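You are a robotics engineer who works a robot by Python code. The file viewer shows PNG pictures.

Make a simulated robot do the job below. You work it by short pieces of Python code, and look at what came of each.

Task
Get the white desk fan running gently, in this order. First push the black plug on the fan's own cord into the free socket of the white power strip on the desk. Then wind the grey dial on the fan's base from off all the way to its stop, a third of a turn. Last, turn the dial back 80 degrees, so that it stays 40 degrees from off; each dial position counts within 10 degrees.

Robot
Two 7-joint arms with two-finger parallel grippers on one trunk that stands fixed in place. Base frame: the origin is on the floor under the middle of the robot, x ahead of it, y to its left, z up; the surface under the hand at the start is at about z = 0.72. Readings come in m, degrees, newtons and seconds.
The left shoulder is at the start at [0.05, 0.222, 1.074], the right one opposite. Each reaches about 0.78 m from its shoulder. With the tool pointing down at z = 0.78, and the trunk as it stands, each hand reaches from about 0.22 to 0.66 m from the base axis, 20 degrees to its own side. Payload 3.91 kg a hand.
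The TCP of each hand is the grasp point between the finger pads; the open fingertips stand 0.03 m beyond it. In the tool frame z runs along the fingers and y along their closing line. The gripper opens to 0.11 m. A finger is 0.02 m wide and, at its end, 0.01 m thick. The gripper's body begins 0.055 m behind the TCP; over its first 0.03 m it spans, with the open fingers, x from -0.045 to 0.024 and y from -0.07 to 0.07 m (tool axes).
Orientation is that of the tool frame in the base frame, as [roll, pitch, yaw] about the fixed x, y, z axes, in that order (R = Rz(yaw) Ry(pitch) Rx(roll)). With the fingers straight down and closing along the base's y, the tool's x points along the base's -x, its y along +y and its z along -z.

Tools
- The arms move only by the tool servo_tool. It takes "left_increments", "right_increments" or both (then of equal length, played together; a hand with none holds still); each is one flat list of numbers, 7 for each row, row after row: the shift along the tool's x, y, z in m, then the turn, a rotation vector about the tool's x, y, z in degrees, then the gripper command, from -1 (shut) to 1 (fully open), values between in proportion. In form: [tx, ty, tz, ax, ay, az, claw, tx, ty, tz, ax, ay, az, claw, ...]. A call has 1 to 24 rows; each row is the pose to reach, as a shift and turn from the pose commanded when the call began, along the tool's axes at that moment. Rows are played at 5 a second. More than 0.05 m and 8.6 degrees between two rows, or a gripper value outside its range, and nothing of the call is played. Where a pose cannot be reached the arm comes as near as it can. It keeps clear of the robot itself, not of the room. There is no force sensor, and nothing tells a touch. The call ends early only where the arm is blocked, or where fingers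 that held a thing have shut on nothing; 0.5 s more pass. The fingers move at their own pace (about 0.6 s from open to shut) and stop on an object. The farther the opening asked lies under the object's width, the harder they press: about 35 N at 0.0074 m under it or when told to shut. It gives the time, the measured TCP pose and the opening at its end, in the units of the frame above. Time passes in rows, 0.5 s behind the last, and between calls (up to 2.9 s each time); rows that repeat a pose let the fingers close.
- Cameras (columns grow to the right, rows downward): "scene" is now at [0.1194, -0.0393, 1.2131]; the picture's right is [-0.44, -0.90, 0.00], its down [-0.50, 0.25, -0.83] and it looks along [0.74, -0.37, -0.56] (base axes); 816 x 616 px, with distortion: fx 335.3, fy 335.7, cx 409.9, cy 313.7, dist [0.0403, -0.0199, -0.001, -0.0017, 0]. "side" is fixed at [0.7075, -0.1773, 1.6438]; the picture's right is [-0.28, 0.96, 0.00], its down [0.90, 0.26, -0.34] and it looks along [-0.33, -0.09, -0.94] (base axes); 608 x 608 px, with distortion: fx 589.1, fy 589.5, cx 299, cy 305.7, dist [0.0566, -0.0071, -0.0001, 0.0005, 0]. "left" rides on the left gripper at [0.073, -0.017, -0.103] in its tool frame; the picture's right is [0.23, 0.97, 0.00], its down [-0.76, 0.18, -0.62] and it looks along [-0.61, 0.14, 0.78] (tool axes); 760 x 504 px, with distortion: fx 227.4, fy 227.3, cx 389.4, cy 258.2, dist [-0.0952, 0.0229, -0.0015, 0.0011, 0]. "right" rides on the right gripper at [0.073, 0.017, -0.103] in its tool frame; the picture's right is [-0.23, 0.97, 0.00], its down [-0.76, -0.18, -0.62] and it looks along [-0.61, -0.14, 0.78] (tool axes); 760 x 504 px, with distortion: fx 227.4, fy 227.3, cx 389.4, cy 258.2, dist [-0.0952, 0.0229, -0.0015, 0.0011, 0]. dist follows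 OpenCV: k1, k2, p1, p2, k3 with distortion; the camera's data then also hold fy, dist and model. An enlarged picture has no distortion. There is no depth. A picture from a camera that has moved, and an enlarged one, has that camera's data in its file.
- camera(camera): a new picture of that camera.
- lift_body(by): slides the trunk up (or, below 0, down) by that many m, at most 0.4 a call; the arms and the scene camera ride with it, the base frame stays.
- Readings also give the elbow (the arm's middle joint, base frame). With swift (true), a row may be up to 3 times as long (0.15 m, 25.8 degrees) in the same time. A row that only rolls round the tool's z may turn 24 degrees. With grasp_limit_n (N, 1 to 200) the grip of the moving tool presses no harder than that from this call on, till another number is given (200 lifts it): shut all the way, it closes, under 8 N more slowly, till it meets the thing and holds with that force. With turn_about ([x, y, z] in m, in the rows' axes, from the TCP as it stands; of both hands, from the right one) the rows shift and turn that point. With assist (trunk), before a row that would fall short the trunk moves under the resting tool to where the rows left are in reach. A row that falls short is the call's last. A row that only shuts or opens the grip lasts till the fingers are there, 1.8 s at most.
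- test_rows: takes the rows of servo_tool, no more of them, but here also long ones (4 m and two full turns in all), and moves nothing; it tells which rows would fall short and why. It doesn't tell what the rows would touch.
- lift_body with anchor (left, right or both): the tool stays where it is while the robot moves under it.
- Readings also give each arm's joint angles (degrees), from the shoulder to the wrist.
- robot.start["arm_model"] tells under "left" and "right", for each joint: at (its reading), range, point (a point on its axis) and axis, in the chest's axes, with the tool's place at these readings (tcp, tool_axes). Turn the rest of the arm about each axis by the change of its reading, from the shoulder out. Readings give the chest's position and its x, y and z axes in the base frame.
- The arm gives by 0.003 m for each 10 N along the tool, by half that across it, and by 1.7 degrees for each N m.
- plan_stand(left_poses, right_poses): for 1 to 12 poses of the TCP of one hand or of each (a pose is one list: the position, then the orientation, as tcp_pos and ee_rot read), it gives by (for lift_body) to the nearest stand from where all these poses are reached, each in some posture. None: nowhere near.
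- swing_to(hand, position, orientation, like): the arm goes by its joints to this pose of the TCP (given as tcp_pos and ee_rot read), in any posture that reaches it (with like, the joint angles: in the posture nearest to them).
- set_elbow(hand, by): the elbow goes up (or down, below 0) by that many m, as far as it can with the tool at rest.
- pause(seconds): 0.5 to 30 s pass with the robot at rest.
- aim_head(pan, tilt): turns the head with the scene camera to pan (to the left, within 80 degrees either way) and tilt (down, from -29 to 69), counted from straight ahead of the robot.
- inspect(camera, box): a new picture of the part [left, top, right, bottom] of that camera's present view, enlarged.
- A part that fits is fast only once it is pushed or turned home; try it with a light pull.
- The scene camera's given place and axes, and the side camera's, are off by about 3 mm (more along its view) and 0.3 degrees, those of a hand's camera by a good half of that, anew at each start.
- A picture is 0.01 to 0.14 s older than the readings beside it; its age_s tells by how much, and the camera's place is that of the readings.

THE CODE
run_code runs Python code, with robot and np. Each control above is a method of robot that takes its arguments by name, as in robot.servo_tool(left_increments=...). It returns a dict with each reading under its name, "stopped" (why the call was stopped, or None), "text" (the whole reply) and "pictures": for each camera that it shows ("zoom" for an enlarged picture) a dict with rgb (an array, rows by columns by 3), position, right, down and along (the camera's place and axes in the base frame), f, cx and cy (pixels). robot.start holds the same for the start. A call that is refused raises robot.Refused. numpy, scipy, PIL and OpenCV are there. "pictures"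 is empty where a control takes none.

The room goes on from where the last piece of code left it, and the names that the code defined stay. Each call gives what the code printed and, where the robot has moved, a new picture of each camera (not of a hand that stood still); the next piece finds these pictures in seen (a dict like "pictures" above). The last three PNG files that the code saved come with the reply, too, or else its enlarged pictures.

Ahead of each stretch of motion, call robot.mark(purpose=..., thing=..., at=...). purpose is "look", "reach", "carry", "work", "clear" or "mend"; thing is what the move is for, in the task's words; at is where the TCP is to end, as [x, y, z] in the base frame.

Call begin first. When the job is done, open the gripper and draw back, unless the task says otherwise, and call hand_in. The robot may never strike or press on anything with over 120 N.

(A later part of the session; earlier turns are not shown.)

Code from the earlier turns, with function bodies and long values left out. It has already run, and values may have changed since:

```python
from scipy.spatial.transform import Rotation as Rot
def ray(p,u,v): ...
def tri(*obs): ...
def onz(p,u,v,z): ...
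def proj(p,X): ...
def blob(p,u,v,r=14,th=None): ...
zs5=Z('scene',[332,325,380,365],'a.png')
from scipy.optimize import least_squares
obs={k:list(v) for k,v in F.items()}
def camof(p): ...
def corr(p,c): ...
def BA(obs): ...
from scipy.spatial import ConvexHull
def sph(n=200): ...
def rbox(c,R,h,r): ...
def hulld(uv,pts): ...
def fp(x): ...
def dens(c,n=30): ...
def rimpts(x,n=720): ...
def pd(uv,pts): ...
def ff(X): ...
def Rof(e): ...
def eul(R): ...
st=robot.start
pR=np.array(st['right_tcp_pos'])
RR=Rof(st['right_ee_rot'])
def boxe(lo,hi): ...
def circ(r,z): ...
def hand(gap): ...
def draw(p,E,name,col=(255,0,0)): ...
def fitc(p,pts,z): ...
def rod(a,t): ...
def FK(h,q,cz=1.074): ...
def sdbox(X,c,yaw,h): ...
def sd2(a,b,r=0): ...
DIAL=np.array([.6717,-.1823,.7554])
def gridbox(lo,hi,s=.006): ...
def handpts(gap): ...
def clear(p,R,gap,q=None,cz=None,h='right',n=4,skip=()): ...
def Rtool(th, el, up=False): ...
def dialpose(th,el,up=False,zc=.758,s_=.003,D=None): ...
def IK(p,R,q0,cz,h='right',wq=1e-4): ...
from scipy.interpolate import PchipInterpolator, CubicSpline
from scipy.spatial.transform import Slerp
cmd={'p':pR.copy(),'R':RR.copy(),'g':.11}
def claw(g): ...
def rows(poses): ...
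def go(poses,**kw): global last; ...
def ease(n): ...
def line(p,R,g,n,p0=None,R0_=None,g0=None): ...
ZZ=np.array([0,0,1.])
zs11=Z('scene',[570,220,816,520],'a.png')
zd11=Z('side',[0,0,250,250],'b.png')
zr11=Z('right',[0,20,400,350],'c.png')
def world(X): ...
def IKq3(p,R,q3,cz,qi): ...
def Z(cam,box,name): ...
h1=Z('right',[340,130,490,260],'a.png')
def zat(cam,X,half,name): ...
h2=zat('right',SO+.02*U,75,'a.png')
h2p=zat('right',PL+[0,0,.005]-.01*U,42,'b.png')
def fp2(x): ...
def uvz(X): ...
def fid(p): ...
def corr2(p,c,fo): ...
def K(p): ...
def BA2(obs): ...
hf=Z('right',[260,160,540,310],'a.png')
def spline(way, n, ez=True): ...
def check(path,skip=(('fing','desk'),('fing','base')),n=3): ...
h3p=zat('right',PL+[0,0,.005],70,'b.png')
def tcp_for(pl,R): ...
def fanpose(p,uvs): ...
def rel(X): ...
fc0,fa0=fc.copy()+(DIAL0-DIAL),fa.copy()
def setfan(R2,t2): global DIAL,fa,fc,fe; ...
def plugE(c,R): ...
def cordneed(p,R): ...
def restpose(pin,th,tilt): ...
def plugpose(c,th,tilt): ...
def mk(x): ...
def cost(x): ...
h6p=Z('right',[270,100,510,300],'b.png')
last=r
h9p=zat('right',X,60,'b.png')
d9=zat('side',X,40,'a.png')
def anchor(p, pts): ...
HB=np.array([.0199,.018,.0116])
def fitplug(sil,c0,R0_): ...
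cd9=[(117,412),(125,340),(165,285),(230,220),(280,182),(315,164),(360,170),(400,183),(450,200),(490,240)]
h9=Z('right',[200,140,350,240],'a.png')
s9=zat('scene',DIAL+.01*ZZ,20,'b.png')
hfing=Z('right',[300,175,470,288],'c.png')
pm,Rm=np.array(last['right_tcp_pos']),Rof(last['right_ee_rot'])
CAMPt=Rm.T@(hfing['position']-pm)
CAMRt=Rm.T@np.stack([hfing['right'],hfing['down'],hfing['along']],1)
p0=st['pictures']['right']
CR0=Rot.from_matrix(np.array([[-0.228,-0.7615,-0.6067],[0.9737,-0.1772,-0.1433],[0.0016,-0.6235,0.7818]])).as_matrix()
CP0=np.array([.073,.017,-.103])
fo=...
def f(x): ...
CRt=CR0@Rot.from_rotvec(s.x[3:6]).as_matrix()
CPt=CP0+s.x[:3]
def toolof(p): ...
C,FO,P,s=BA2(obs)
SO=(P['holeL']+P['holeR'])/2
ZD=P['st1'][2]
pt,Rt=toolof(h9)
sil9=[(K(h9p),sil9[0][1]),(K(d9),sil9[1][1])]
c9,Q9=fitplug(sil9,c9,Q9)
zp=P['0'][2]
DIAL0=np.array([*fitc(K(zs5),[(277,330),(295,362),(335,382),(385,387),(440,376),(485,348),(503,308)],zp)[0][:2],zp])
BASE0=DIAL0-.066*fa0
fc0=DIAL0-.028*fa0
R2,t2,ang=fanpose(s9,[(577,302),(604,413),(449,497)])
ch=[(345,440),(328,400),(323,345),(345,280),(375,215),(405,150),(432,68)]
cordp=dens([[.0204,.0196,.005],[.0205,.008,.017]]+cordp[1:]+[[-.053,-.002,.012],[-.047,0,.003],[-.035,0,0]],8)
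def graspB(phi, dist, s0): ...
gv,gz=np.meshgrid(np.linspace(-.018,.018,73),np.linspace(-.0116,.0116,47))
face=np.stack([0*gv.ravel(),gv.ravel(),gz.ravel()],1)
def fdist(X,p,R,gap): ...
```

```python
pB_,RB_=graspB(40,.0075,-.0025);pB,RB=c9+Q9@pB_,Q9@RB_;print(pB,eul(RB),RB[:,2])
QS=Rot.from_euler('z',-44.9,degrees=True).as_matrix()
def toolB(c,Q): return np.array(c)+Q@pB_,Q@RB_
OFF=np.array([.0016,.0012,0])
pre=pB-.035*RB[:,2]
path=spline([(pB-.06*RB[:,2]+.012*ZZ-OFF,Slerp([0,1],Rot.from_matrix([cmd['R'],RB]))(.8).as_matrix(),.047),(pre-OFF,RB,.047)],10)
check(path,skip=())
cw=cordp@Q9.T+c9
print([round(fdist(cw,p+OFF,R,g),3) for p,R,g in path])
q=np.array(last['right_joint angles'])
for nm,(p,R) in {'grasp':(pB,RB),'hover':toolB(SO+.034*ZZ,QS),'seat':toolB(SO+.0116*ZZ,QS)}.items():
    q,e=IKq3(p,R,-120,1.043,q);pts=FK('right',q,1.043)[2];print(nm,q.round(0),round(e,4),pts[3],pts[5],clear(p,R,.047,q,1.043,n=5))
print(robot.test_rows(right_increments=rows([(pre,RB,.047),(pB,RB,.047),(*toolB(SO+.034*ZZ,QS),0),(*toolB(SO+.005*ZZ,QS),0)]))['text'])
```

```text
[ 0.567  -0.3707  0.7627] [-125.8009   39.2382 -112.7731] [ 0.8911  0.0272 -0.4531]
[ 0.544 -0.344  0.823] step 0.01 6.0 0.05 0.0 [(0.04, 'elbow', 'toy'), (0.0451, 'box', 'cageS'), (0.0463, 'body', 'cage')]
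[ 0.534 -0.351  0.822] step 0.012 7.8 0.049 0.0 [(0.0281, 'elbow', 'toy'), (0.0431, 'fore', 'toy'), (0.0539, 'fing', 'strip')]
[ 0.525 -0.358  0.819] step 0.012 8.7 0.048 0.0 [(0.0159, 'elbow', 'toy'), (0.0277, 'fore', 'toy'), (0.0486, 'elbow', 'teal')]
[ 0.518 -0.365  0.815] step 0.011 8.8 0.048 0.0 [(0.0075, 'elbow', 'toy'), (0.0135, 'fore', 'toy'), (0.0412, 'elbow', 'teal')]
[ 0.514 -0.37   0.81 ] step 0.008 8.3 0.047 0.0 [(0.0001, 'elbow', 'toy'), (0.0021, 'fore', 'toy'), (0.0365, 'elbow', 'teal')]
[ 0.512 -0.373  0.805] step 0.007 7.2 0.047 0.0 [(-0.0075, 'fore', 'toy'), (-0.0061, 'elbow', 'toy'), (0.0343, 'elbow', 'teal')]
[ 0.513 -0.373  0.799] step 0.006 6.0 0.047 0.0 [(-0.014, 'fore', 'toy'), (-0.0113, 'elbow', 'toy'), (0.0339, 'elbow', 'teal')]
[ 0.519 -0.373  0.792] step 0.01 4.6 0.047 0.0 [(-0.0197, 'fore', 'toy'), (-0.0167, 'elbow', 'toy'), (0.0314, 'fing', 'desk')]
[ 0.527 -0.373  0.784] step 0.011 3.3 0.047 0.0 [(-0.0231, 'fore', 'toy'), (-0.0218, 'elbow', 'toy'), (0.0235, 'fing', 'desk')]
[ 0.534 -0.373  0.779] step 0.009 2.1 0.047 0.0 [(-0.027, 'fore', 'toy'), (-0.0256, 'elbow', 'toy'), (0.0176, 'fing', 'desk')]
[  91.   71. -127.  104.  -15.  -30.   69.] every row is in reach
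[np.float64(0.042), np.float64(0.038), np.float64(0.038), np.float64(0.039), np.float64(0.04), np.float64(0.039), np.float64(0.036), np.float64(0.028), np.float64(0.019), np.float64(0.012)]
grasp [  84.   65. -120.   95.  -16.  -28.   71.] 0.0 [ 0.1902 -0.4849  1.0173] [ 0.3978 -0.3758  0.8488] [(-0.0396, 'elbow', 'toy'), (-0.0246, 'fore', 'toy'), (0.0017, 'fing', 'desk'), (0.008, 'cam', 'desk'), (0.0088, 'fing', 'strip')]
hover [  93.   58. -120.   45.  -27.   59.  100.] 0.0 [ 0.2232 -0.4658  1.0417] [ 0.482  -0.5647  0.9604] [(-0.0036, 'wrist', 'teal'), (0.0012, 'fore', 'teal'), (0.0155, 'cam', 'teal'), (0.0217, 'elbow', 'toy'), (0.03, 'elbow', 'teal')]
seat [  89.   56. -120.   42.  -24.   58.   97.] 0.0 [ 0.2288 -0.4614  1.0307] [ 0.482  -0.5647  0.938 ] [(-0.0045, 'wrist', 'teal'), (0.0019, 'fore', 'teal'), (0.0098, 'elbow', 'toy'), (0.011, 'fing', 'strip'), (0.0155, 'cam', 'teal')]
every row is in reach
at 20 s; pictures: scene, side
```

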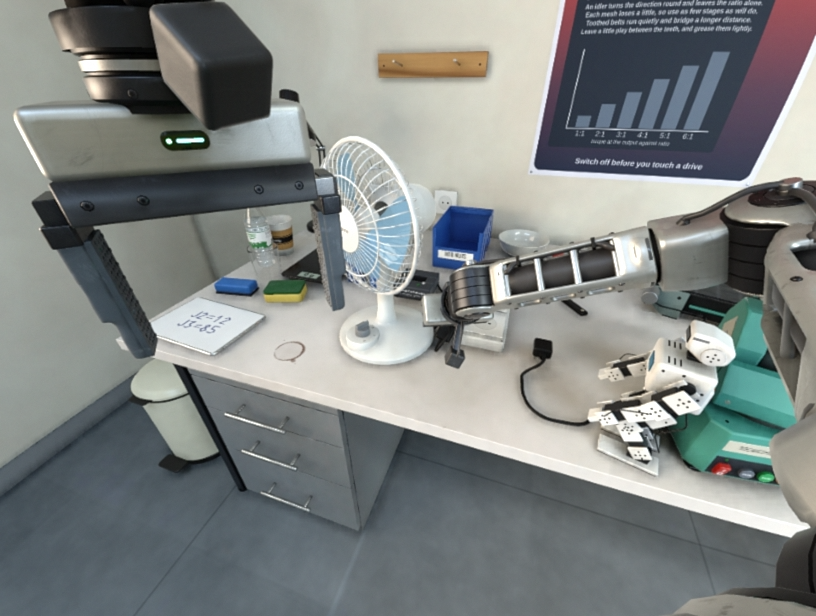

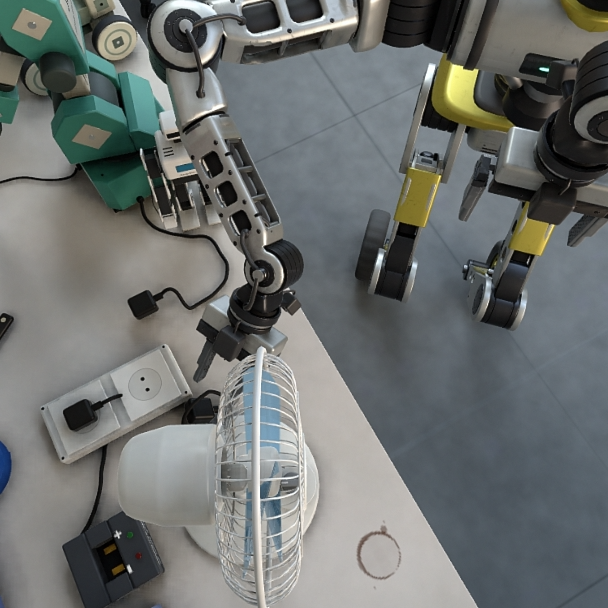

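```python
A,B,Cc=K(zs11),K(zd11),K(zr11)
print('teal wrist screw',*tri((A,621,158),(B,4,283),(Cc,249,377)),'corner',*tri((A,609,188),(B,30,301)))
_w1=world
def world(X):
    d=_w1(X-[0,0,.0015]);d['teal']=np.minimum(sdbox(X,[.24,-.745,.92],0,[.09,.15,.2]),sdbox(X,[.38,-.80,.92],0,[.12,.12,.2]));d['decoy']=sdbox(X,[.455,-.497,.742],-30,[.036,.02,.023]);return d
print('decoy',onz(K(st['pictures']['side']),141,305,.762))
q=np.array(last['right_joint angles'])
for cz in (1.043,1.08,1.11,1.14,1.17,1.2):
  for q3 in (-110,-120,-135):
    out=[]
    for p,R in ((pB-.06*RB[:,2]+.012*ZZ,RB),(pB,RB)):
        qq,e=IKq3(p,R,q3,cz,np.array([84,65,-120,95,-16,-28,71.]));pts=FK('right',qq,cz)[2];out+=[pts[3].round(3),[c for c in clear(p,R,.047,qq,cz,n=30) if c[2] in('toy','teal')][0]]
    print(cz,q3,*out)
_,_,pts,axs=FK('right',q,1.043)
dd=Z('side',[120,0,360,340],'a.png');sd=Z('scene',[420,170,816,400],'b.png')
def sphE(c,r): return [circ(r,0)[:,o]+c for o in([0,1,2],[0,2,1],[2,0,1])]
E=sum([sphE(pts[3],.055),sphE(pts[4],.055),sphE((pts[4]+pts[5])/2,.04),[pts[2:6]]],[])
draw(K(dd),E,'a.png');draw(K(sd),E,'b.png')
```

```text
teal wrist screw [ 0.2961 -0.7456  0.9276] [0.001  0.0018 0.0017] corner [ 0.2916 -0.742   0.9033] [0.0002 0.0002]
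decoy [ 0.4698 -0.5092  0.762 ]
1.043 -110 [ 0.126 -0.511  1.023] (-0.0243, 'elbow', 'toy') [ 0.181 -0.488  1.004] (-0.0522, 'elbow', 'toy')
1.043 -120 [ 0.131 -0.51   1.031] (-0.0202, 'fore', 'toy') [ 0.19  -0.485  1.017] (-0.041, 'elbow', 'toy')
1.043 -135 [ 0.141 -0.507  1.047] (-0.0167, 'fore', 'toy') [ 0.206 -0.477  1.04 ] (-0.0202, 'elbow', 'toy')
1.08 -110 [ 0.14  -0.505  1.047] (-0.0163, 'fore', 'toy') [ 0.192 -0.479  1.024] (-0.0363, 'elbow', 'toy')
1.08 -120 [ 0.147 -0.504  1.057] (-0.0134, 'fore', 'toy') [ 0.203 -0.475  1.037] (-0.0239, 'elbow', 'toy')
1.08 -135 [ 0.161 -0.5    1.074] (-0.0062, 'fore', 'toy') [ 0.222 -0.466  1.059] (-0.002, 'elbow', 'toy')
1.11 -110 [ 0.151 -0.5    1.065] (-0.0101, 'fore', 'toy') [ 0.201 -0.47   1.038] (-0.0235, 'elbow', 'toy')
1.11 -120 [ 0.16  -0.498  1.075] (-0.0058, 'fore', 'toy') [ 0.213 -0.466  1.052] (-0.0106, 'elbow', 'toy')
1.11 -135 [ 0.177 -0.492  1.093] (0.0038, 'fore', 'toy') [ 0.233 -0.455  1.073] (0.0119, 'elbow', 'toy')
1.14 -110 [ 0.163 -0.493  1.081] (-0.0028, 'fore', 'toy') [ 0.209 -0.459  1.051] (-0.0109, 'elbow', 'toy')
1.14 -120 [ 0.173 -0.49   1.092] (0.0027, 'fore', 'toy') [ 0.222 -0.454  1.064] (0.0022, 'elbow', 'toy')
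1.14 -135 [ 0.193 -0.483  1.11 ] (0.014, 'fore', 'toy') [ 0.244 -0.443  1.084] (0.0248, 'elbow', 'toy')
1.17 -110 [ 0.173 -0.484  1.095] (0.005, 'fore', 'toy') [ 0.217 -0.446  1.063] (0.0017, 'elbow', 'toy')
1.17 -120 [ 0.185 -0.481  1.106] (0.0114, 'fore', 'toy') [ 0.23  -0.441  1.075] (0.0146, 'elbow', 'toy')
1.17 -135 [ 0.207 -0.472  1.124] (0.02, 'wrist', 'toy') [ 0.252 -0.428  1.092] (0.0367, 'elbow', 'toy')
1.2 -110 [ 0.183 -0.473  1.107] (0.0131, 'fore', 'toy') [ 0.223 -0.429  1.073] (0.0145, 'elbow', 'toy')
1.2 -120 [ 0.196 -0.47   1.118] (0.0201, 'fore', 'toy') [ 0.237 -0.424  1.083] (0.0268, 'elbow', 'toy')
1.2 -135 [ 0.22  -0.459  1.135] (0.0193, 'wrist', 'toy') [ 0.258 -0.412  1.099] (0.0478, 'elbow', 'toy')
at 20 s; pictures: a.png, b.png
```

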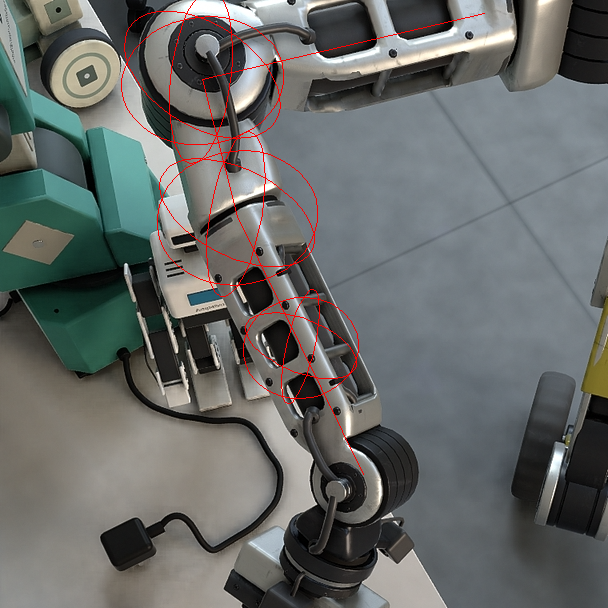

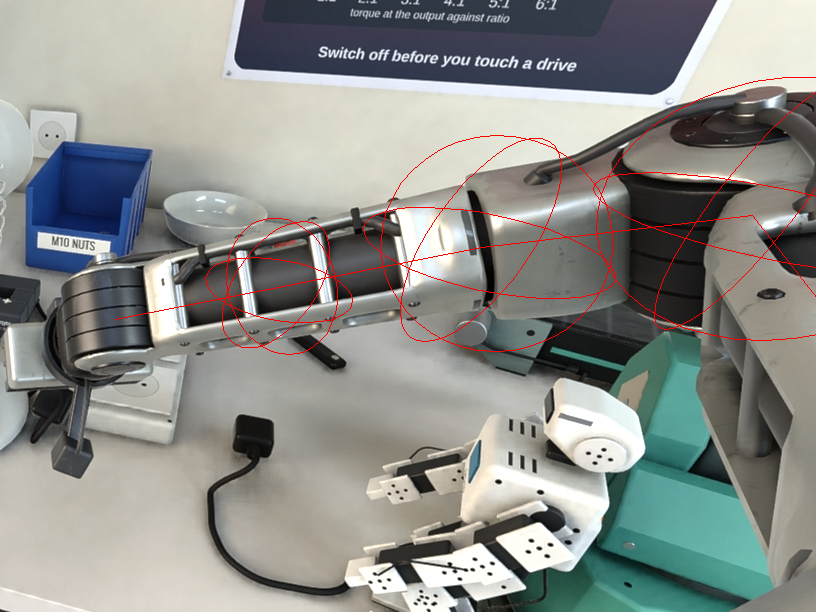

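```python
# rest shape in the start plug frame (u,v,z about the plug's centre), from sleeve to fan
rest=np.array([[-.035,0,0],[-.043,0,.0015],[-.051,-.0005,.008],[-.0535,-.003,.018],[-.046,-.007,.027],[-.0314,-.0118,.032],[-.0206,-.0137,.033],[-.0121,-.0145,.0336],[-.0048,-.0094,.0316],[.0055,-.0024,.0266],[.015,.004,.02],[.0215,.010,.013],[.0204,.0196,.005],[.0144,.0256,-.001],[.0087,.0323,-.0103],[.0043,.0378,-.018],[-.002,.0432,-.0218]])
sl=np.concatenate([[0],np.cumsum(np.linalg.norm(np.diff(rest,axis=0),axis=1))]);NS=18
Q0=Rot.from_euler('z',-45,degrees=True).as_matrix();PL0=np.array([.6144,-.3741,ZD+.030])
nodes0=CubicSpline(sl,rest)(np.linspace(0,sl[-1],NS+1))@Q0.T+PL0;print(sl[-1])
Qp0=Rot.from_euler('z',-43.5,degrees=True).as_matrix();seg0=np.diff(nodes0,axis=0)
def rodshape(x,c,Q):
    Rr_=Rot.from_rotvec(x.reshape(-1,3)).as_matrix();D_=Q@Qp0.T;p=c+D_@(nodes0[0]-PL0);out=[p]
    for i in range(NS):
        D_=D_@Rr_[i];p=p+D_@seg0[i];out.append(p)
    return np.array(out),D_@Rr_[NS]
def rodsolve(x,c,Q,contact=False):
    Rf=np.eye(3);Rf[:2,:2]=R2;A_=Rf@nodes0[-1]+[*t2,0]
    def f(x):
        X,D_=rodshape(x,c,Q);r=[x,(X[-1]-A_)*1500,10*Rot.from_matrix(D_@Rf.T).as_rotvec(),800*np.minimum(0,X[:,2]-ZD-.003)]
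        if contact: r.append(800*np.minimum(0,sdbox((dens(X,3)-c)@Q,[0,0,0],0,HB)-.002))
        return np.concatenate(r)
    s=least_squares(f,x,max_nfev=60);X,_=rodshape(s.x,c,Q);return s.x,X,(s.x**2).sum()
def runrod(poses,x=None,n=4,show=True,contact=False):
    x=np.zeros(3*NS+3) if x is None else x;res=[]
    for (c0,Qa),(c1,Qb) in zip(poses[:-1],poses[1:]):
        sl_=Slerp([0,1],Rot.from_matrix([Qa,Qb]))
        for t in np.arange(1,n+1)/n:
            c,Q=np.array(c0)+(np.array(c1)-c0)*t,sl_(t).as_matrix();x,X,en=rodsolve(x,c,Q,contact);Y=(dens(X,4)-c)@Q;d=sdbox(Y,[0,0,0],0,HB);res.append((c,Q,X))
            if show: print('att',((X[-1]-c)@Q).round(3),'E',round(en,2),'min',round(d.min(),4),Y[d.argmin()].round(3),'fing',round(fdist(Y,pB_,RB_,.04),4))
    return x,res
x9,res=runrod([(PL0,Qp0),(c9,Q9)],n=2)
draw(K(h9p),[res[-1][2]],'a.png');draw(K(d9),[res[-1][2]],'b.png')
def QQ(y,p,r): return Rot.from_euler('ZYX',[y,p,r],degrees=True).as_matrix()
print('direct');runrod([(c9,Q9),([.595,-.385,.785],QQ(-55,-20,0)),(SO+.036*ZZ,QS)],x9)
print('rolled');_=runrod([(c9,Q9),([.585,-.372,.762],QQ(-64,-30,-15)),([.570,-.40,.785],QQ(-62,-15,-30)),([.575,-.44,.79],QQ(-52,-5,-20)),(SO+.036*ZZ,QS)],x9,n=3)
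```

```text
0.17952424444790263
att [ 0.008  0.032 -0.027] E 0.08 min 0.0036 [ 0.023  0.019 -0.011] fing -0.0021
att [-0.     0.035 -0.032] E 0.25 min -0.0009 [ 0.019 -0.003  0.009] fing 0.0005
direct
att [-0.005  0.038 -0.037] E 0.12 min -0.0041 [0.016 0.002 0.006] fing 0.0026
att [-0.008  0.043 -0.042] E 0.11 min -0.0077 [0.012 0.005 0.004] fing 0.0029
att [-0.01   0.048 -0.049] E 0.13 min -0.0098 [0.009 0.008 0.002] fing 0.0034
att [-0.01   0.054 -0.055] E 0.18 min -0.0088 [0.004 0.009 0.002] fing 0.0044
att [-0.016  0.067 -0.054] E 0.2 min -0.0045 [-0.001  0.014  0.007] fing 0.0078
att [-0.021  0.08  -0.054] E 0.29 min -0.0001 [-0.007  0.016  0.012] fing 0.0095
att [-0.025  0.095 -0.056] E 0.47 min 0.0043 [-0.017  0.021  0.015] fing 0.0095
att [-0.028  0.11  -0.06 ] E 0.8 min 0.012 [-0.026  0.028  0.015] fing 0.0095
rolled
att [-0.001  0.045 -0.03 ] E 0.16 min -0.0026 [0.017 0.004 0.008] fing 0.0029
att [-0.001  0.055 -0.027] E 0.18 min -0.003 [0.017 0.01  0.008] fing 0.0042
att [-0.001  0.065 -0.02 ] E 0.19 min -0.0017 [0.016 0.016 0.01 ] fing 0.006
att [-0.006  0.076 -0.016] E 0.19 min 0.0038 [0.009 0.02  0.015] fing 0.0089
att [-0.01   0.088 -0.011] E 0.22 min 0.0093 [0.003 0.023 0.02 ] fing 0.0095
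att [-0.013  0.099 -0.005] E 0.29 min 0.0137 [-0.004  0.021  0.025] fing 0.0095
att [-0.017  0.104 -0.008] E 0.31 min 0.014 [-0.009  0.02   0.025] fing 0.0095
att [-0.021  0.11  -0.013] E 0.37 min 0.0138 [-0.016  0.021  0.025] fing 0.0095
att [-0.024  0.117 -0.02 ] E 0.5 min 0.0138 [-0.02   0.025  0.024] fing 0.0095
att [-0.025  0.116 -0.033] E 0.57 min 0.0122 [-0.023  0.025  0.021] fing 0.0095
att [-0.027  0.113 -0.046] E 0.67 min 0.0116 [-0.026  0.025  0.019] fing 0.0095
att [-0.028  0.11  -0.06 ] E 0.8 min 0.012 [-0.026  0.028  0.015] fing 0.0095
at 20 s; pictures: a.png, b.png
```

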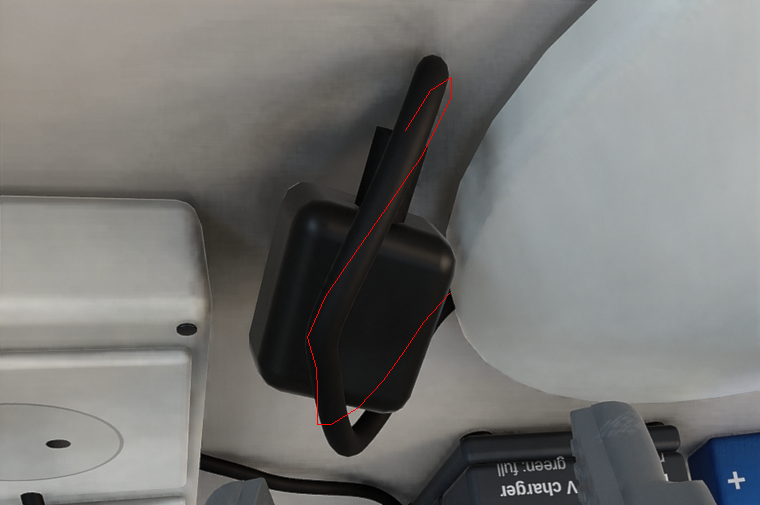

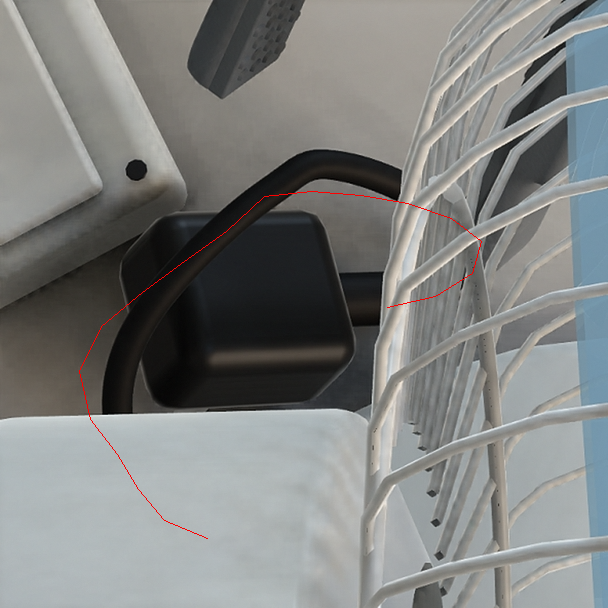

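```python
pB_,RB_=graspB(39,.0075,-.0028);pB,RB=c9+Q9@pB_,Q9@RB_
robot.mark(purpose='mend',thing="the black plug on the fan's cord",at=[float(x) for x in pB])
r=robot.lift_body(by=.145,anchor='right');last=r;print(r['text'])
hx=Z('right',[200,140,350,240],'a.png')
anchor(hx,{k:blob(hx,*proj(K(hx),P[k])[0],20)[1:] for k in ('holeL','holeR','scrL','scrR')})
pt,Rt=toolof(hx);print('tool-cmd',pt-cmd['p'],Rot.from_matrix(Rt@cmd['R'].T).as_rotvec(degrees=True))
cmd['p'],cmd['R']=pt,Rt
pre=pB-.022*RB[:,2]
path=spline([(pB-.045*RB[:,2]+.012*ZZ,Slerp([0,1],Rot.from_matrix([cmd['R'],RB]))(.8).as_matrix(),.046),(pre,RB,.046)],11)
check(path,skip=())
print([round(fdist(cw,p,R,g),3) for p,R,g in path])
```

```text
time: 22.3
left_tcp_pos: [0.34, -0.0266, 1.2209]
left_ee_rot: [180.0, 0.0, -179.9]
left_finger_gap: 0.11
left_joint angles: [112.9, 7.4, -72.7, 89.8, -66.0, 108.9, -90.0]
left_elbow: [0.3205, 0.2405, 1.3085]
right_tcp_pos: [0.5537, -0.3383, 0.8229]
right_ee_rot: [179.8, 44.9, 160.0]
right_finger_gap: 0.05
right_joint angles: [81.3, 47.8, -123.9, 88.2, 22.1, -46.0, 108.1]
right_elbow: [0.2605, -0.4303, 1.1458]
trunk travel left (down, up): [-0.431, 0.051]
chest position: [-0.0001, 0.0008, 1.1894]
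chest axes: [[1.0, 0.0, -0.0001], [0.0, 1.0, 0.0], [0.0001, 0.0, 1.0]]
head pan, tilt: [-26.4, 34.0]
anchor [-0.0005  0.0005 -0.0001] [-0.0123 -0.0342 -0.0118] [-0.1 -0.2 -0.4 -0.2  0.1  0.3  0.   0.2]
tool-cmd [0.002  0.0014 0.0004] [ 0.0861 -0.0148  0.2109]
[ 0.549 -0.341  0.823] step 0.008 5.3 0.049 0.0 [(0.0413, 'box', 'cageS'), (0.0428, 'body', 'cage'), (0.0438, 'body', 'cageS')]
[ 0.542 -0.347  0.821] step 0.009 6.9 0.049 0.0 [(0.0494, 'fing', 'strip'), (0.0523, 'box', 'cageS'), (0.0563, 'box', 'cage')]
[ 0.536 -0.354  0.818] step 0.01 7.7 0.048 0.0 [(0.0482, 'fing', 'strip'), (0.0602, 'fing', 'base'), (0.0631, 'fing', 'desk')]
[ 0.532 -0.361  0.813] step 0.009 8.0 0.047 0.0 [(0.0463, 'fing', 'strip'), (0.0573, 'fing', 'desk'), (0.0615, 'fing', 'base')]
[ 0.529 -0.366  0.808] step 0.008 7.7 0.047 0.0 [(0.0429, 'fing', 'strip'), (0.0505, 'fing', 'desk'), (0.0619, 'cam', 'desk')]
[ 0.528 -0.37   0.803] step 0.007 7.0 0.046 0.0 [(0.0391, 'fing', 'strip'), (0.0437, 'fing', 'desk'), (0.0524, 'cam', 'desk')]
[ 0.527 -0.371  0.797] step 0.006 6.1 0.046 0.0 [(0.0351, 'fing', 'strip'), (0.0366, 'fing', 'desk'), (0.0442, 'fore', 'toy')]
[ 0.529 -0.371  0.791] step 0.007 5.0 0.046 0.0 [(0.0295, 'fing', 'desk'), (0.0303, 'fing', 'strip'), (0.0369, 'cam', 'desk')]
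[ 0.535 -0.371  0.784] step 0.009 3.9 0.046 0.0 [(0.0222, 'fing', 'desk'), (0.0239, 'fing', 'strip'), (0.0298, 'cam', 'desk')]
[ 0.542 -0.371  0.778] step 0.009 2.8 0.046 0.0 [(0.0156, 'fing', 'desk'), (0.018, 'fing', 'strip'), (0.0236, 'cam', 'desk')]
[ 0.548 -0.371  0.773] step 0.007 1.8 0.046 0.0 [(0.0107, 'fing', 'desk'), (0.0139, 'fing', 'strip'), (0.019, 'cam', 'desk')]
[  68.   50. -127.   75.  -42.  -36.  106.] every row is in reach
[np.float64(0.042), np.float64(0.036), np.float64(0.032), np.float64(0.029), np.float64(0.027), np.float64(0.026), np.float64(0.023), np.float64(0.019), np.float64(0.012), np.float64(0.006), np.float64(0.005)]
at 22 s; pictures: scene, left, side, a.png
```

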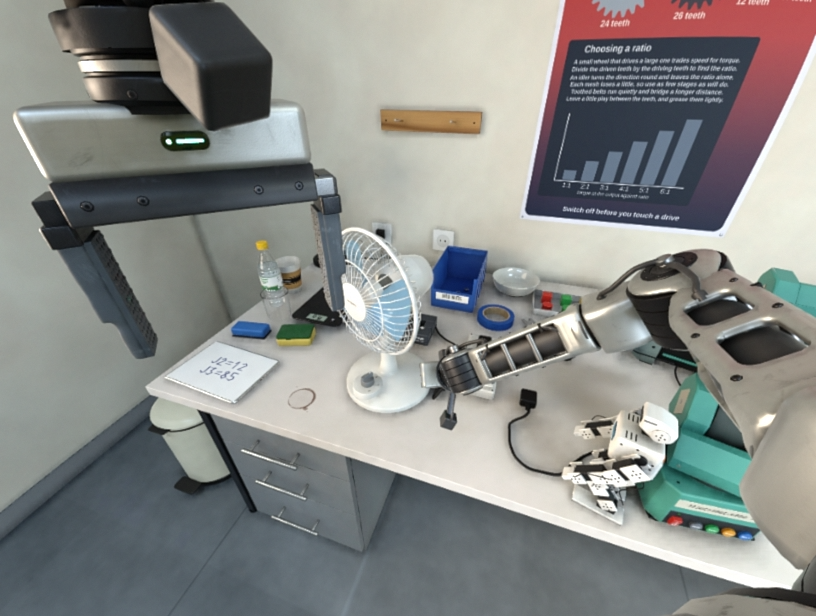

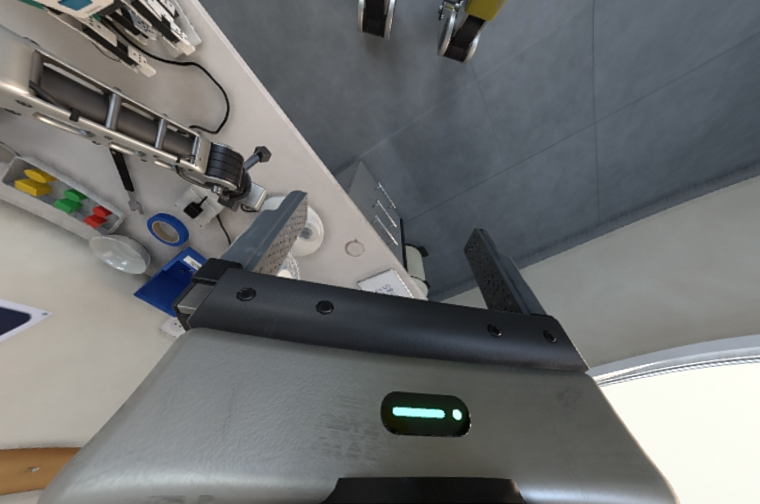

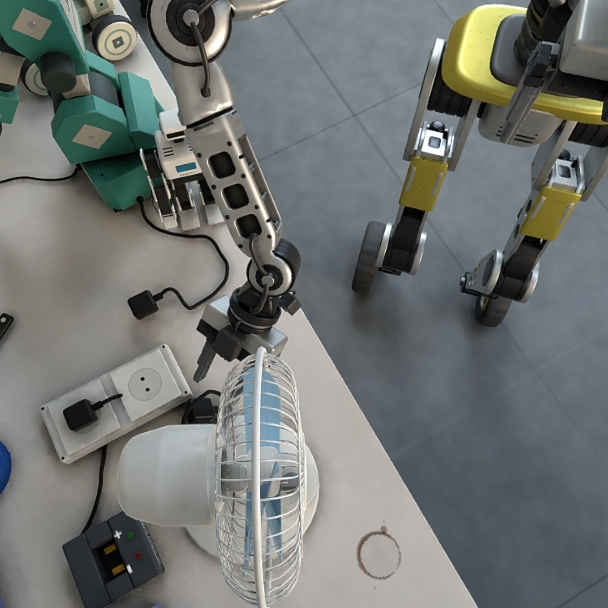

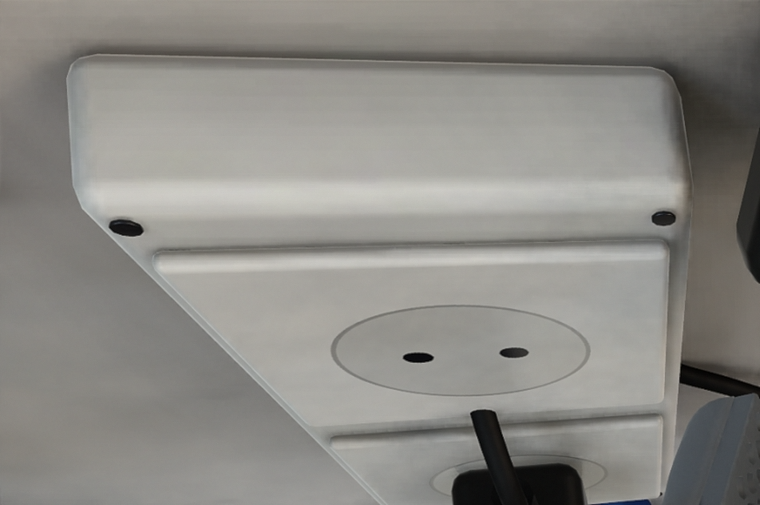

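```python
robot.mark(purpose='mend',thing="the black plug on the fan's cord",at=[float(x) for x in pB])
r=go(path)
q=np.array(last['right_joint angles']);print(clear(cmd['p'],cmd['R'],.046,q,last['chest position'][2],n=6))
h10=Z('right',[290,125,490,265],'a.png');d10=zat('side',c9,40,'b.png');s10=zat('scene',c9,22,'c.png')
```

```text
time: 24.9
right_tcp_pos: [0.545, -0.3704, 0.7713]
right_ee_rot: [-126.3, 38.3, -114.0]
right_finger_gap: 0.047
right_joint angles: [64.3, 51.4, -121.9, 75.2, -42.7, -34.8, 102.1]
right_elbow: [0.2258, -0.4449, 1.092]
right joints allow a turn about the tool's z of: [360.0, -290.0]
trunk travel left (down, up): [-0.431, 0.051]
chest position: [-0.0001, 0.0008, 1.1896]
head pan, tilt: [-26.4, 34.0]
stopped None err [-0.0026  0.0003 -0.0018] [-0.3674  0.0313 -0.284 ]
[(0.0107, 'fing', 'desk'), (0.0139, 'fing', 'strip'), (0.019, 'cam', 'desk'), (0.0233, 'elbow', 'toy'), (0.0248, 'body', 'desk'), (0.0269, 'cam', 'decoy')]
at 25 s; pictures: scene, right, side, a.png, b.png, c.png
```

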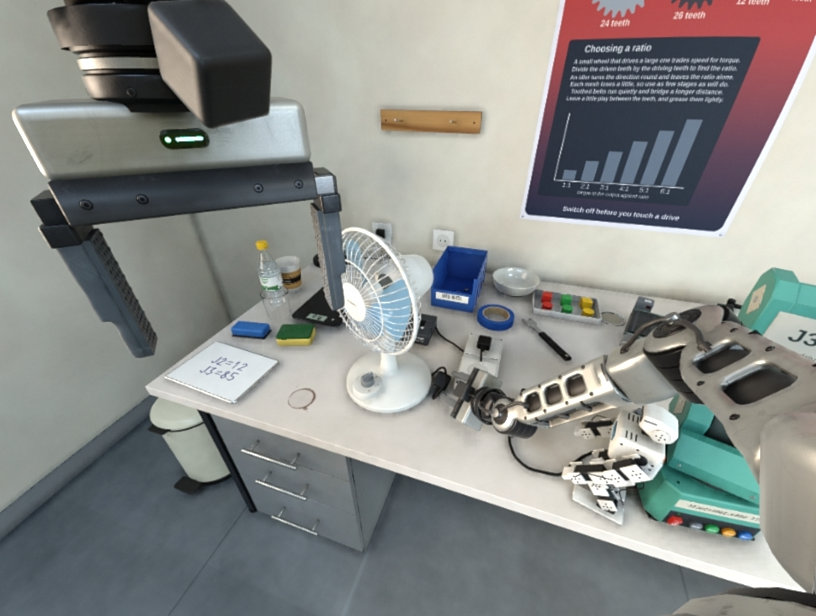

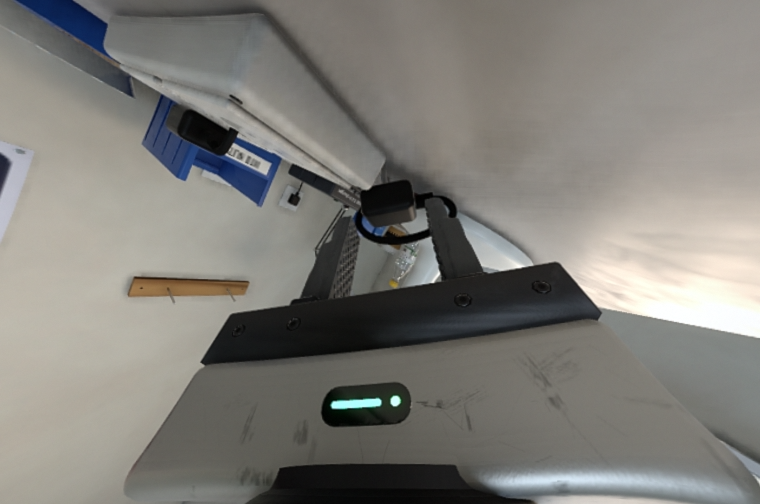

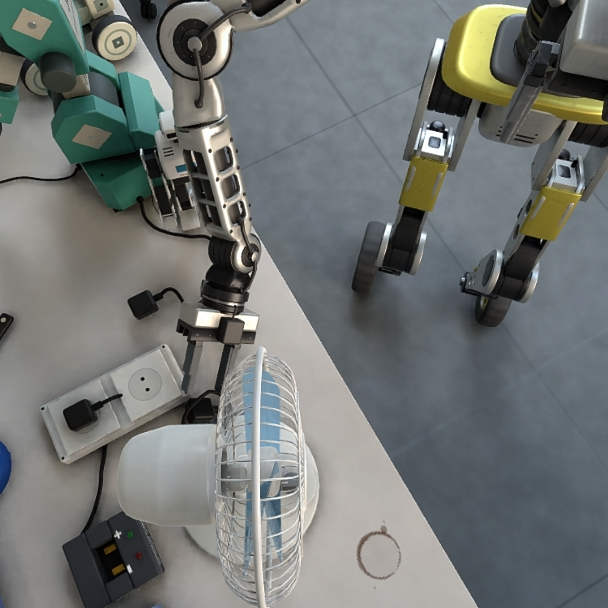

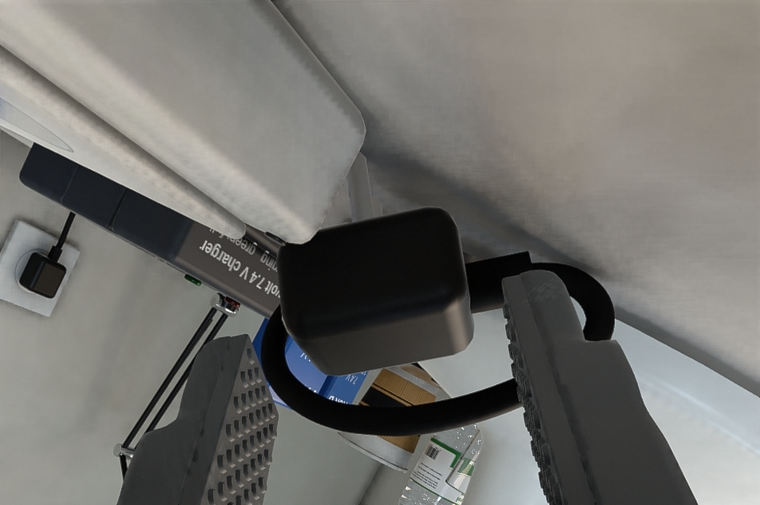

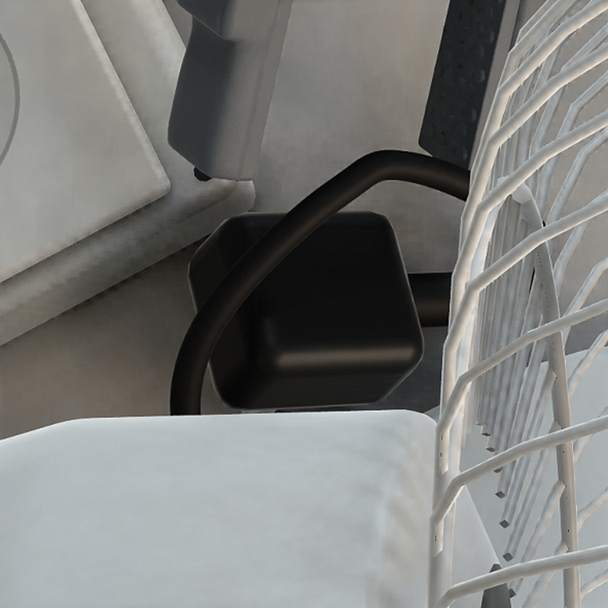

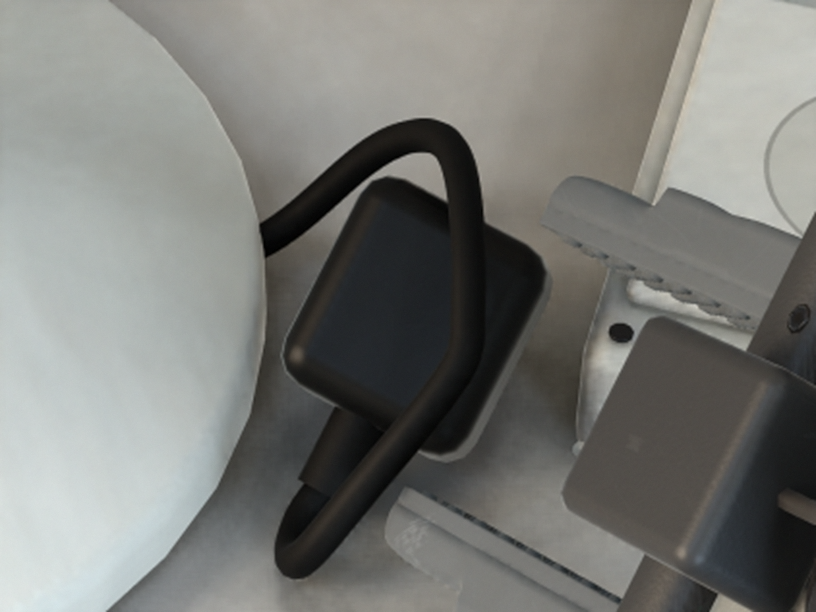

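```python
anchor(s10,{'scrL':blob(s10,621,333,16)[1:]})
sS=[(385,178),(365,190),(330,260),(286,342),(286,368),(325,402),(430,458),(460,458),(500,390),(548,298),(545,262),(515,243),(430,196)]
sH=[(330,228),(380,217),(428,208),(450,213),(462,245),(473,330),(465,349),(400,363),(332,376),(315,367),(286,330),(279,270)]
cn,Qn=fitplug(sil9+[(K(s10),sS)],c9,Q9);print(cn,Rot.from_matrix(Qn).as_euler('ZYX',degrees=True))
# joint fit: plug pose + this hand frame's offset, fingertips seen from scene and side
g=.047/2+.0008
tipobs=[(K(s10),[-.0096,-g,.03],(545,223)),(K(s10),[-.0096,g,.03],(406,487)),(K(d10),[-.0096,-g,.03],(258,181)),(K(d10),[.0096,g,.03],(419,147))]
def f(x):
    B_=rbox(x[:3],Rot.from_rotvec(x[3:6]).as_matrix()@Qn,HB,.006);FO[fid(h10)]=x[6:];pt,Rt=toolof(h10)
    r=[hulld(proj(p,B_),pts)/1.5 for p,pts in sil9+[(K(s10),sS),(K(h10),sH)]]+[x[6:]/np.array([.0008]*3+[.0015]*3)]
    r+=[(proj(p,pt+Rt@c)[0]-uv)/3 for p,c,uv in tipobs]
    return np.concatenate(r)
def jacf(f,d):
    def j(x):
        f0=f(x);return np.stack([(f(x+h*np.eye(len(x))[i])-f0)/h for i,h in enumerate(d)],1)
    return j
s=least_squares(f,np.array([*cn,*np.zeros(9)]),jac=jacf(f,[1e-5]*3+[1e-3]*3+[1e-5]*6),x_scale=.001);print(f(s.x)[-26:].round(1))
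c9,Q9=s.x[:3],Rot.from_rotvec(s.x[3:6]).as_matrix()@Qn;print(c9,Rot.from_matrix(Q9).as_euler('ZYX',degrees=True))
pt,Rt=toolof(h10);print('tool-cmd',pt-cmd['p'],Rot.from_matrix(Rt@cmd['R'].T).as_rotvec(degrees=True))
pB,RB=c9+Q9@pB_,Q9@RB_
print('to go (tool axes)',Rt.T@(pB+.03*RB[:,2]-pt-.03*Rt[:,2]),Rot.from_matrix(Rt.T@RB).as_rotvec(degrees=True))
print('desk clr',(handpts(.047)['fing']@RB.T+pB)[:,2].min()-ZD)
E=[e@RB.T+pB for e in hand(.047)[:48]]
draw(K(s10),E,'a.png');draw(K(d10),E,'b.png')
```

```text
anchor [-0.0001  0.      0.    ] [-0.007  -0.0113  0.0033] [-0.  0.]
[-1.  -3.4 -0.1 -1.5 -1.3 -1.  -0.   0.8  0.2  1.2 -1.3  0.3  0.2 -0.   1.  -0.6 -1.3 -0.8  1.3  2.2  0.5 -0.5 -0.3 -0.1  0.1  0.6  3.  -1.   1.5
  1.1 -0.1 -0.7 -2.7 -1.2 -1.9  0.8 -0.   0.2 -1.5 -0.3 -0.1 -3.3 -1.8]
[ 0.6011 -0.3679  0.7471] [-64.3721 -39.7081  16.7563]
[-0.3 -0.4 -1.4  0.5  0.8 -0.7 -0.1 -1.5 -0.7  0.1  1.4 -1.8 -1.8 -0.8 -0.7  0.1 -0.6 -0.3 -2.   0.6 -0.2 -0.4 -1.9 -0.9 -0.4 -1.4]
[ 0.6011 -0.3678  0.7471] [-64.213  -38.6667  15.387 ]
tool-cmd [-0.0014  0.0013 -0.001 ] [-0.2923 -0.1477 -0.2641]
to go (tool axes) [-0.0001 -0.0015  0.0228] [-0.3902 -1.0431  0.4293]
desk clr -0.00025844058954704874
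at 25 s; pictures: a.png, b.png
```

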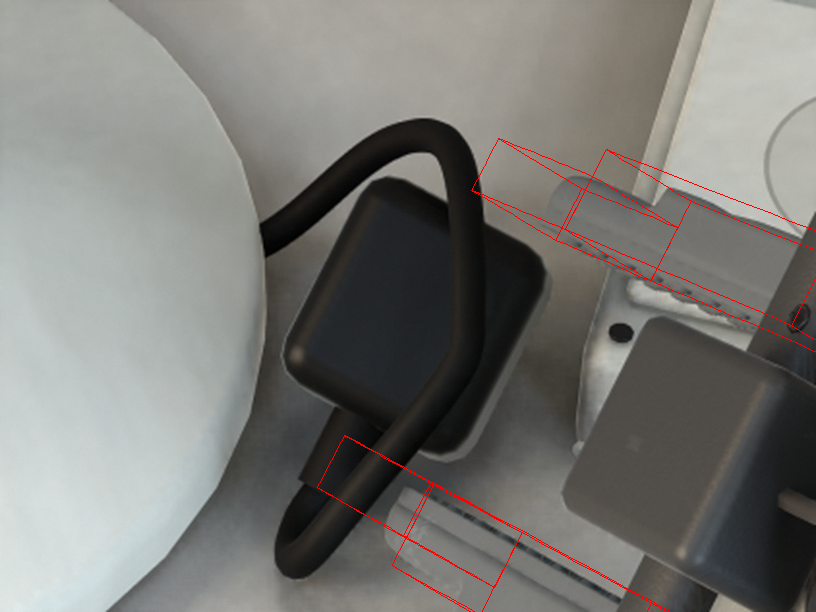

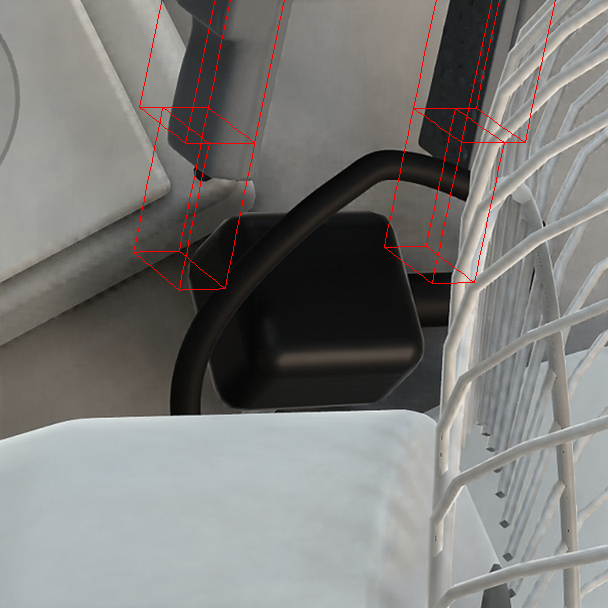

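```python
cmd['p']=cmd['p']+.7*(pt-cmd['p']);cmd['R']=Rt
robot.mark(purpose='mend',thing="the black plug on the fan's cord",at=[float(x) for x in pB])
r=go(line(pB+.0003*ZZ,RB,.046,5))
h11=Z('right',[290,125,490,265],'a.png');d11=zat('side',c9,40,'b.png');s11=zat('scene',c9,22,'c.png')
FO[fid(s11)]=FO[fid(s10)]
E=[e@RB.T+pB for e in hand(.047)[:48]]
draw(K(s11),E,'c.png');draw(K(d11),E,'b.png')
def handcam(p,pt,Rt):
    q=dict(p);q['position']=pt+Rt@CPt;q['right'],q['down'],q['along']=(Rt@CRt).T;return q
def outline(p,c,Q):
    B_=rbox(c,Q,HB,.006);H=ConvexHull(proj(p,B_));return [B_[list(H.vertices)+[H.vertices[0]]]]
hq=handcam(h11,pB,RB);draw(hq,outline(hq,c9,Q9),'a.png')
```

```text
time: 26.2
right_tcp_pos: [0.5668, -0.3737, 0.7629]
right_ee_rot: [-126.2, 39.5, -113.6]
right_finger_gap: 0.047
right_joint angles: [63.2, 47.6, -121.5, 67.3, -47.6, -31.9, 109.8]
right_elbow: [0.2381, -0.4299, 1.0835]
right joints allow a turn about the tool's z of: [360.0, -290.0]
trunk travel left (down, up): [-0.431, 0.051]
chest position: [-0.0001, 0.0008, 1.1894]
head pan, tilt: [-26.4, 34.0]
stopped None err [-0.0001 -0.0029  0.0003] [ 0.1376  0.0721 -0.3851]
at 26 s; pictures: scene, right, side, c.png, b.png, a.png
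```

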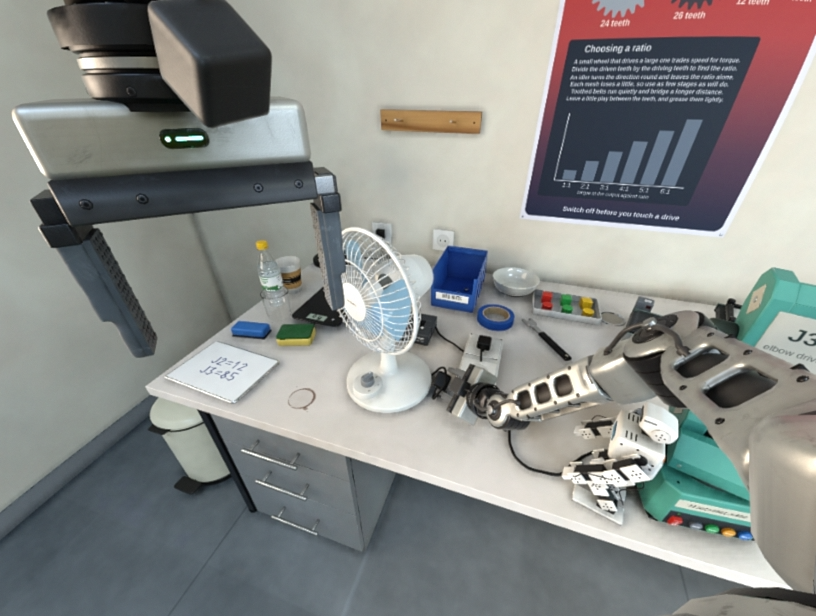

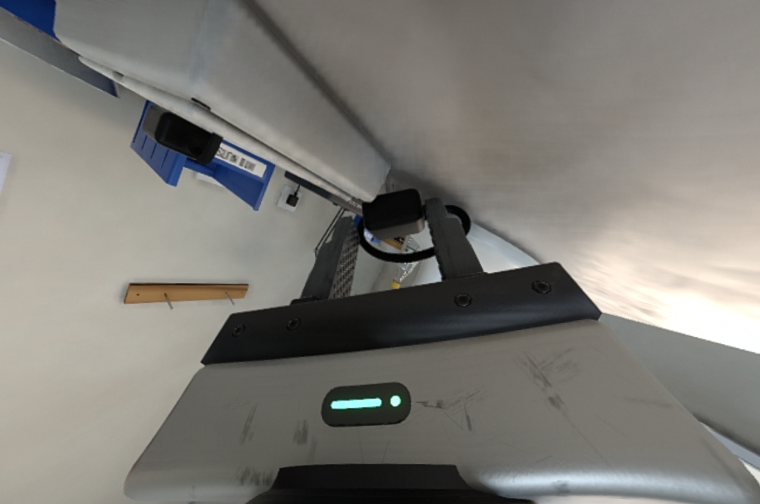

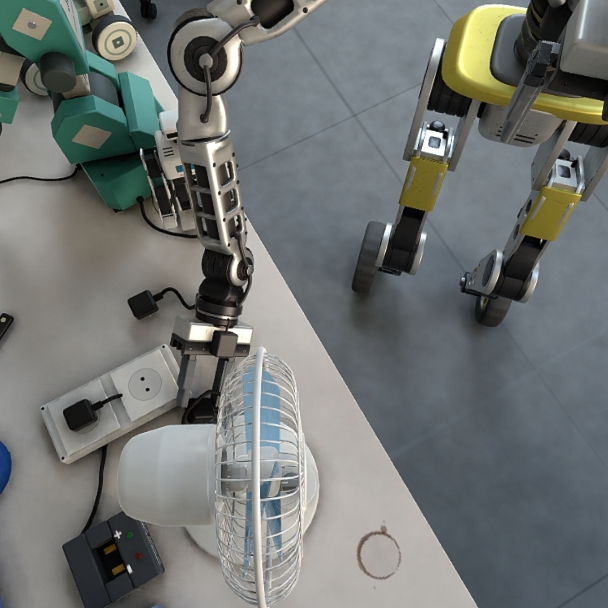

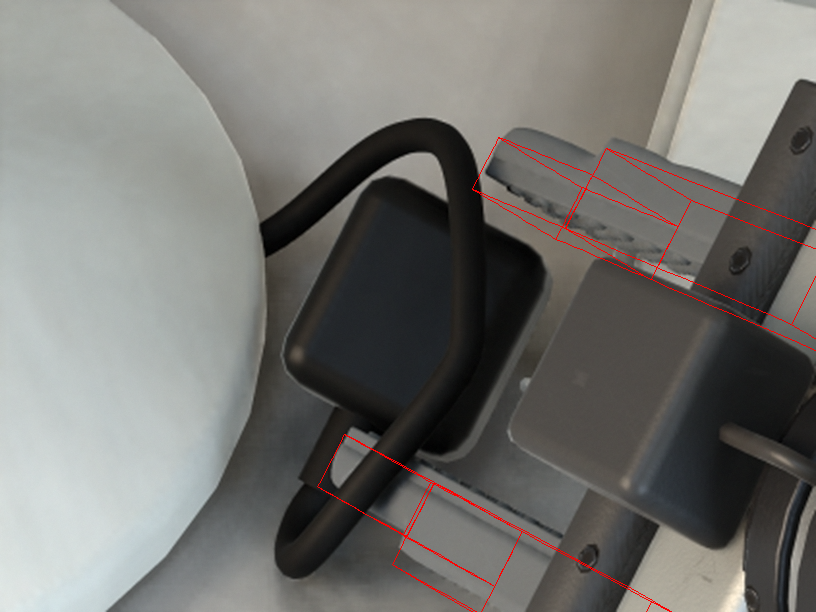

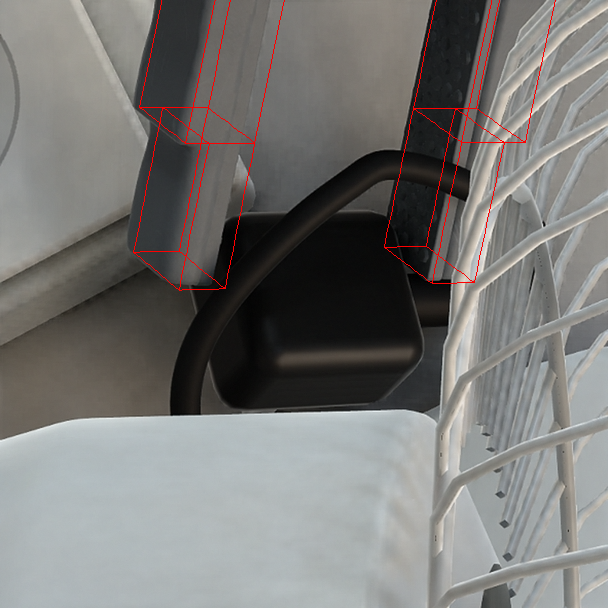

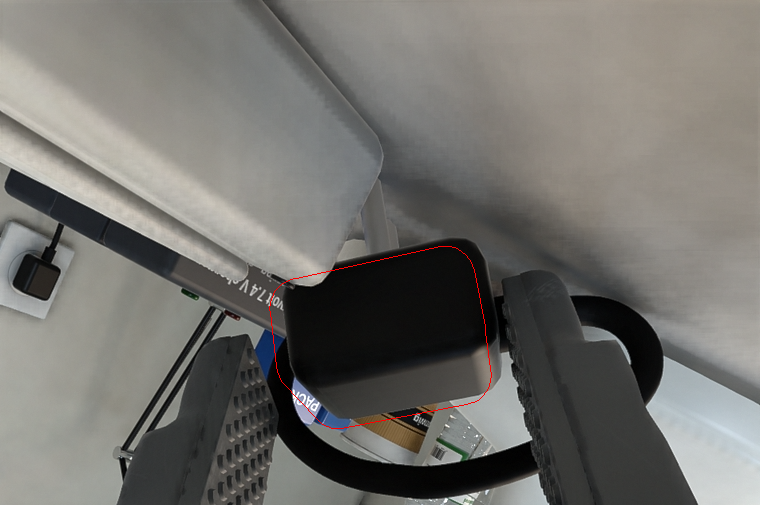

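```python
pc=cmd['p']+RB@[0.0003,.0022,.0009]
robot.mark(purpose='mend',thing="the black plug on the fan's cord",at=[float(x) for x in pB])
r=go([(pc,RB,.046),(pc,RB,.0425),(pc,RB,0)])
cmd['p']=pB.copy()
h12=Z('right',[290,125,490,265],'a.png');d12=zat('side',c9,40,'b.png');s12=zat('scene',c9,22,'c.png')
hq=handcam(h12,pB,RB);draw(hq,outline(hq,c9,Q9),'a.png')
```

```text
time: 27.7
right_tcp_pos: [0.5665, -0.3729, 0.7604]
right_ee_rot: [-126.4, 39.6, -113.0]
right_finger_gap: 0.0389
right_joint angles: [62.7, 47.3, -121.2, 66.7, -48.8, -31.6, 110.7]
right_elbow: [0.2346, -0.428, 1.0803]
right joints allow a turn about the tool's z of: [360.0, -290.0]
trunk travel left (down, up): [-0.431, 0.051]
chest position: [-0.0002, 0.0008, 1.1894]
head pan, tilt: [-26.4, 34.0]
stopped None err [-0.0004 -0.0035 -0.0003] [0.2897 0.1756 0.3422]
at 28 s; pictures: scene, right, side, b.png, c.png, a.png
```

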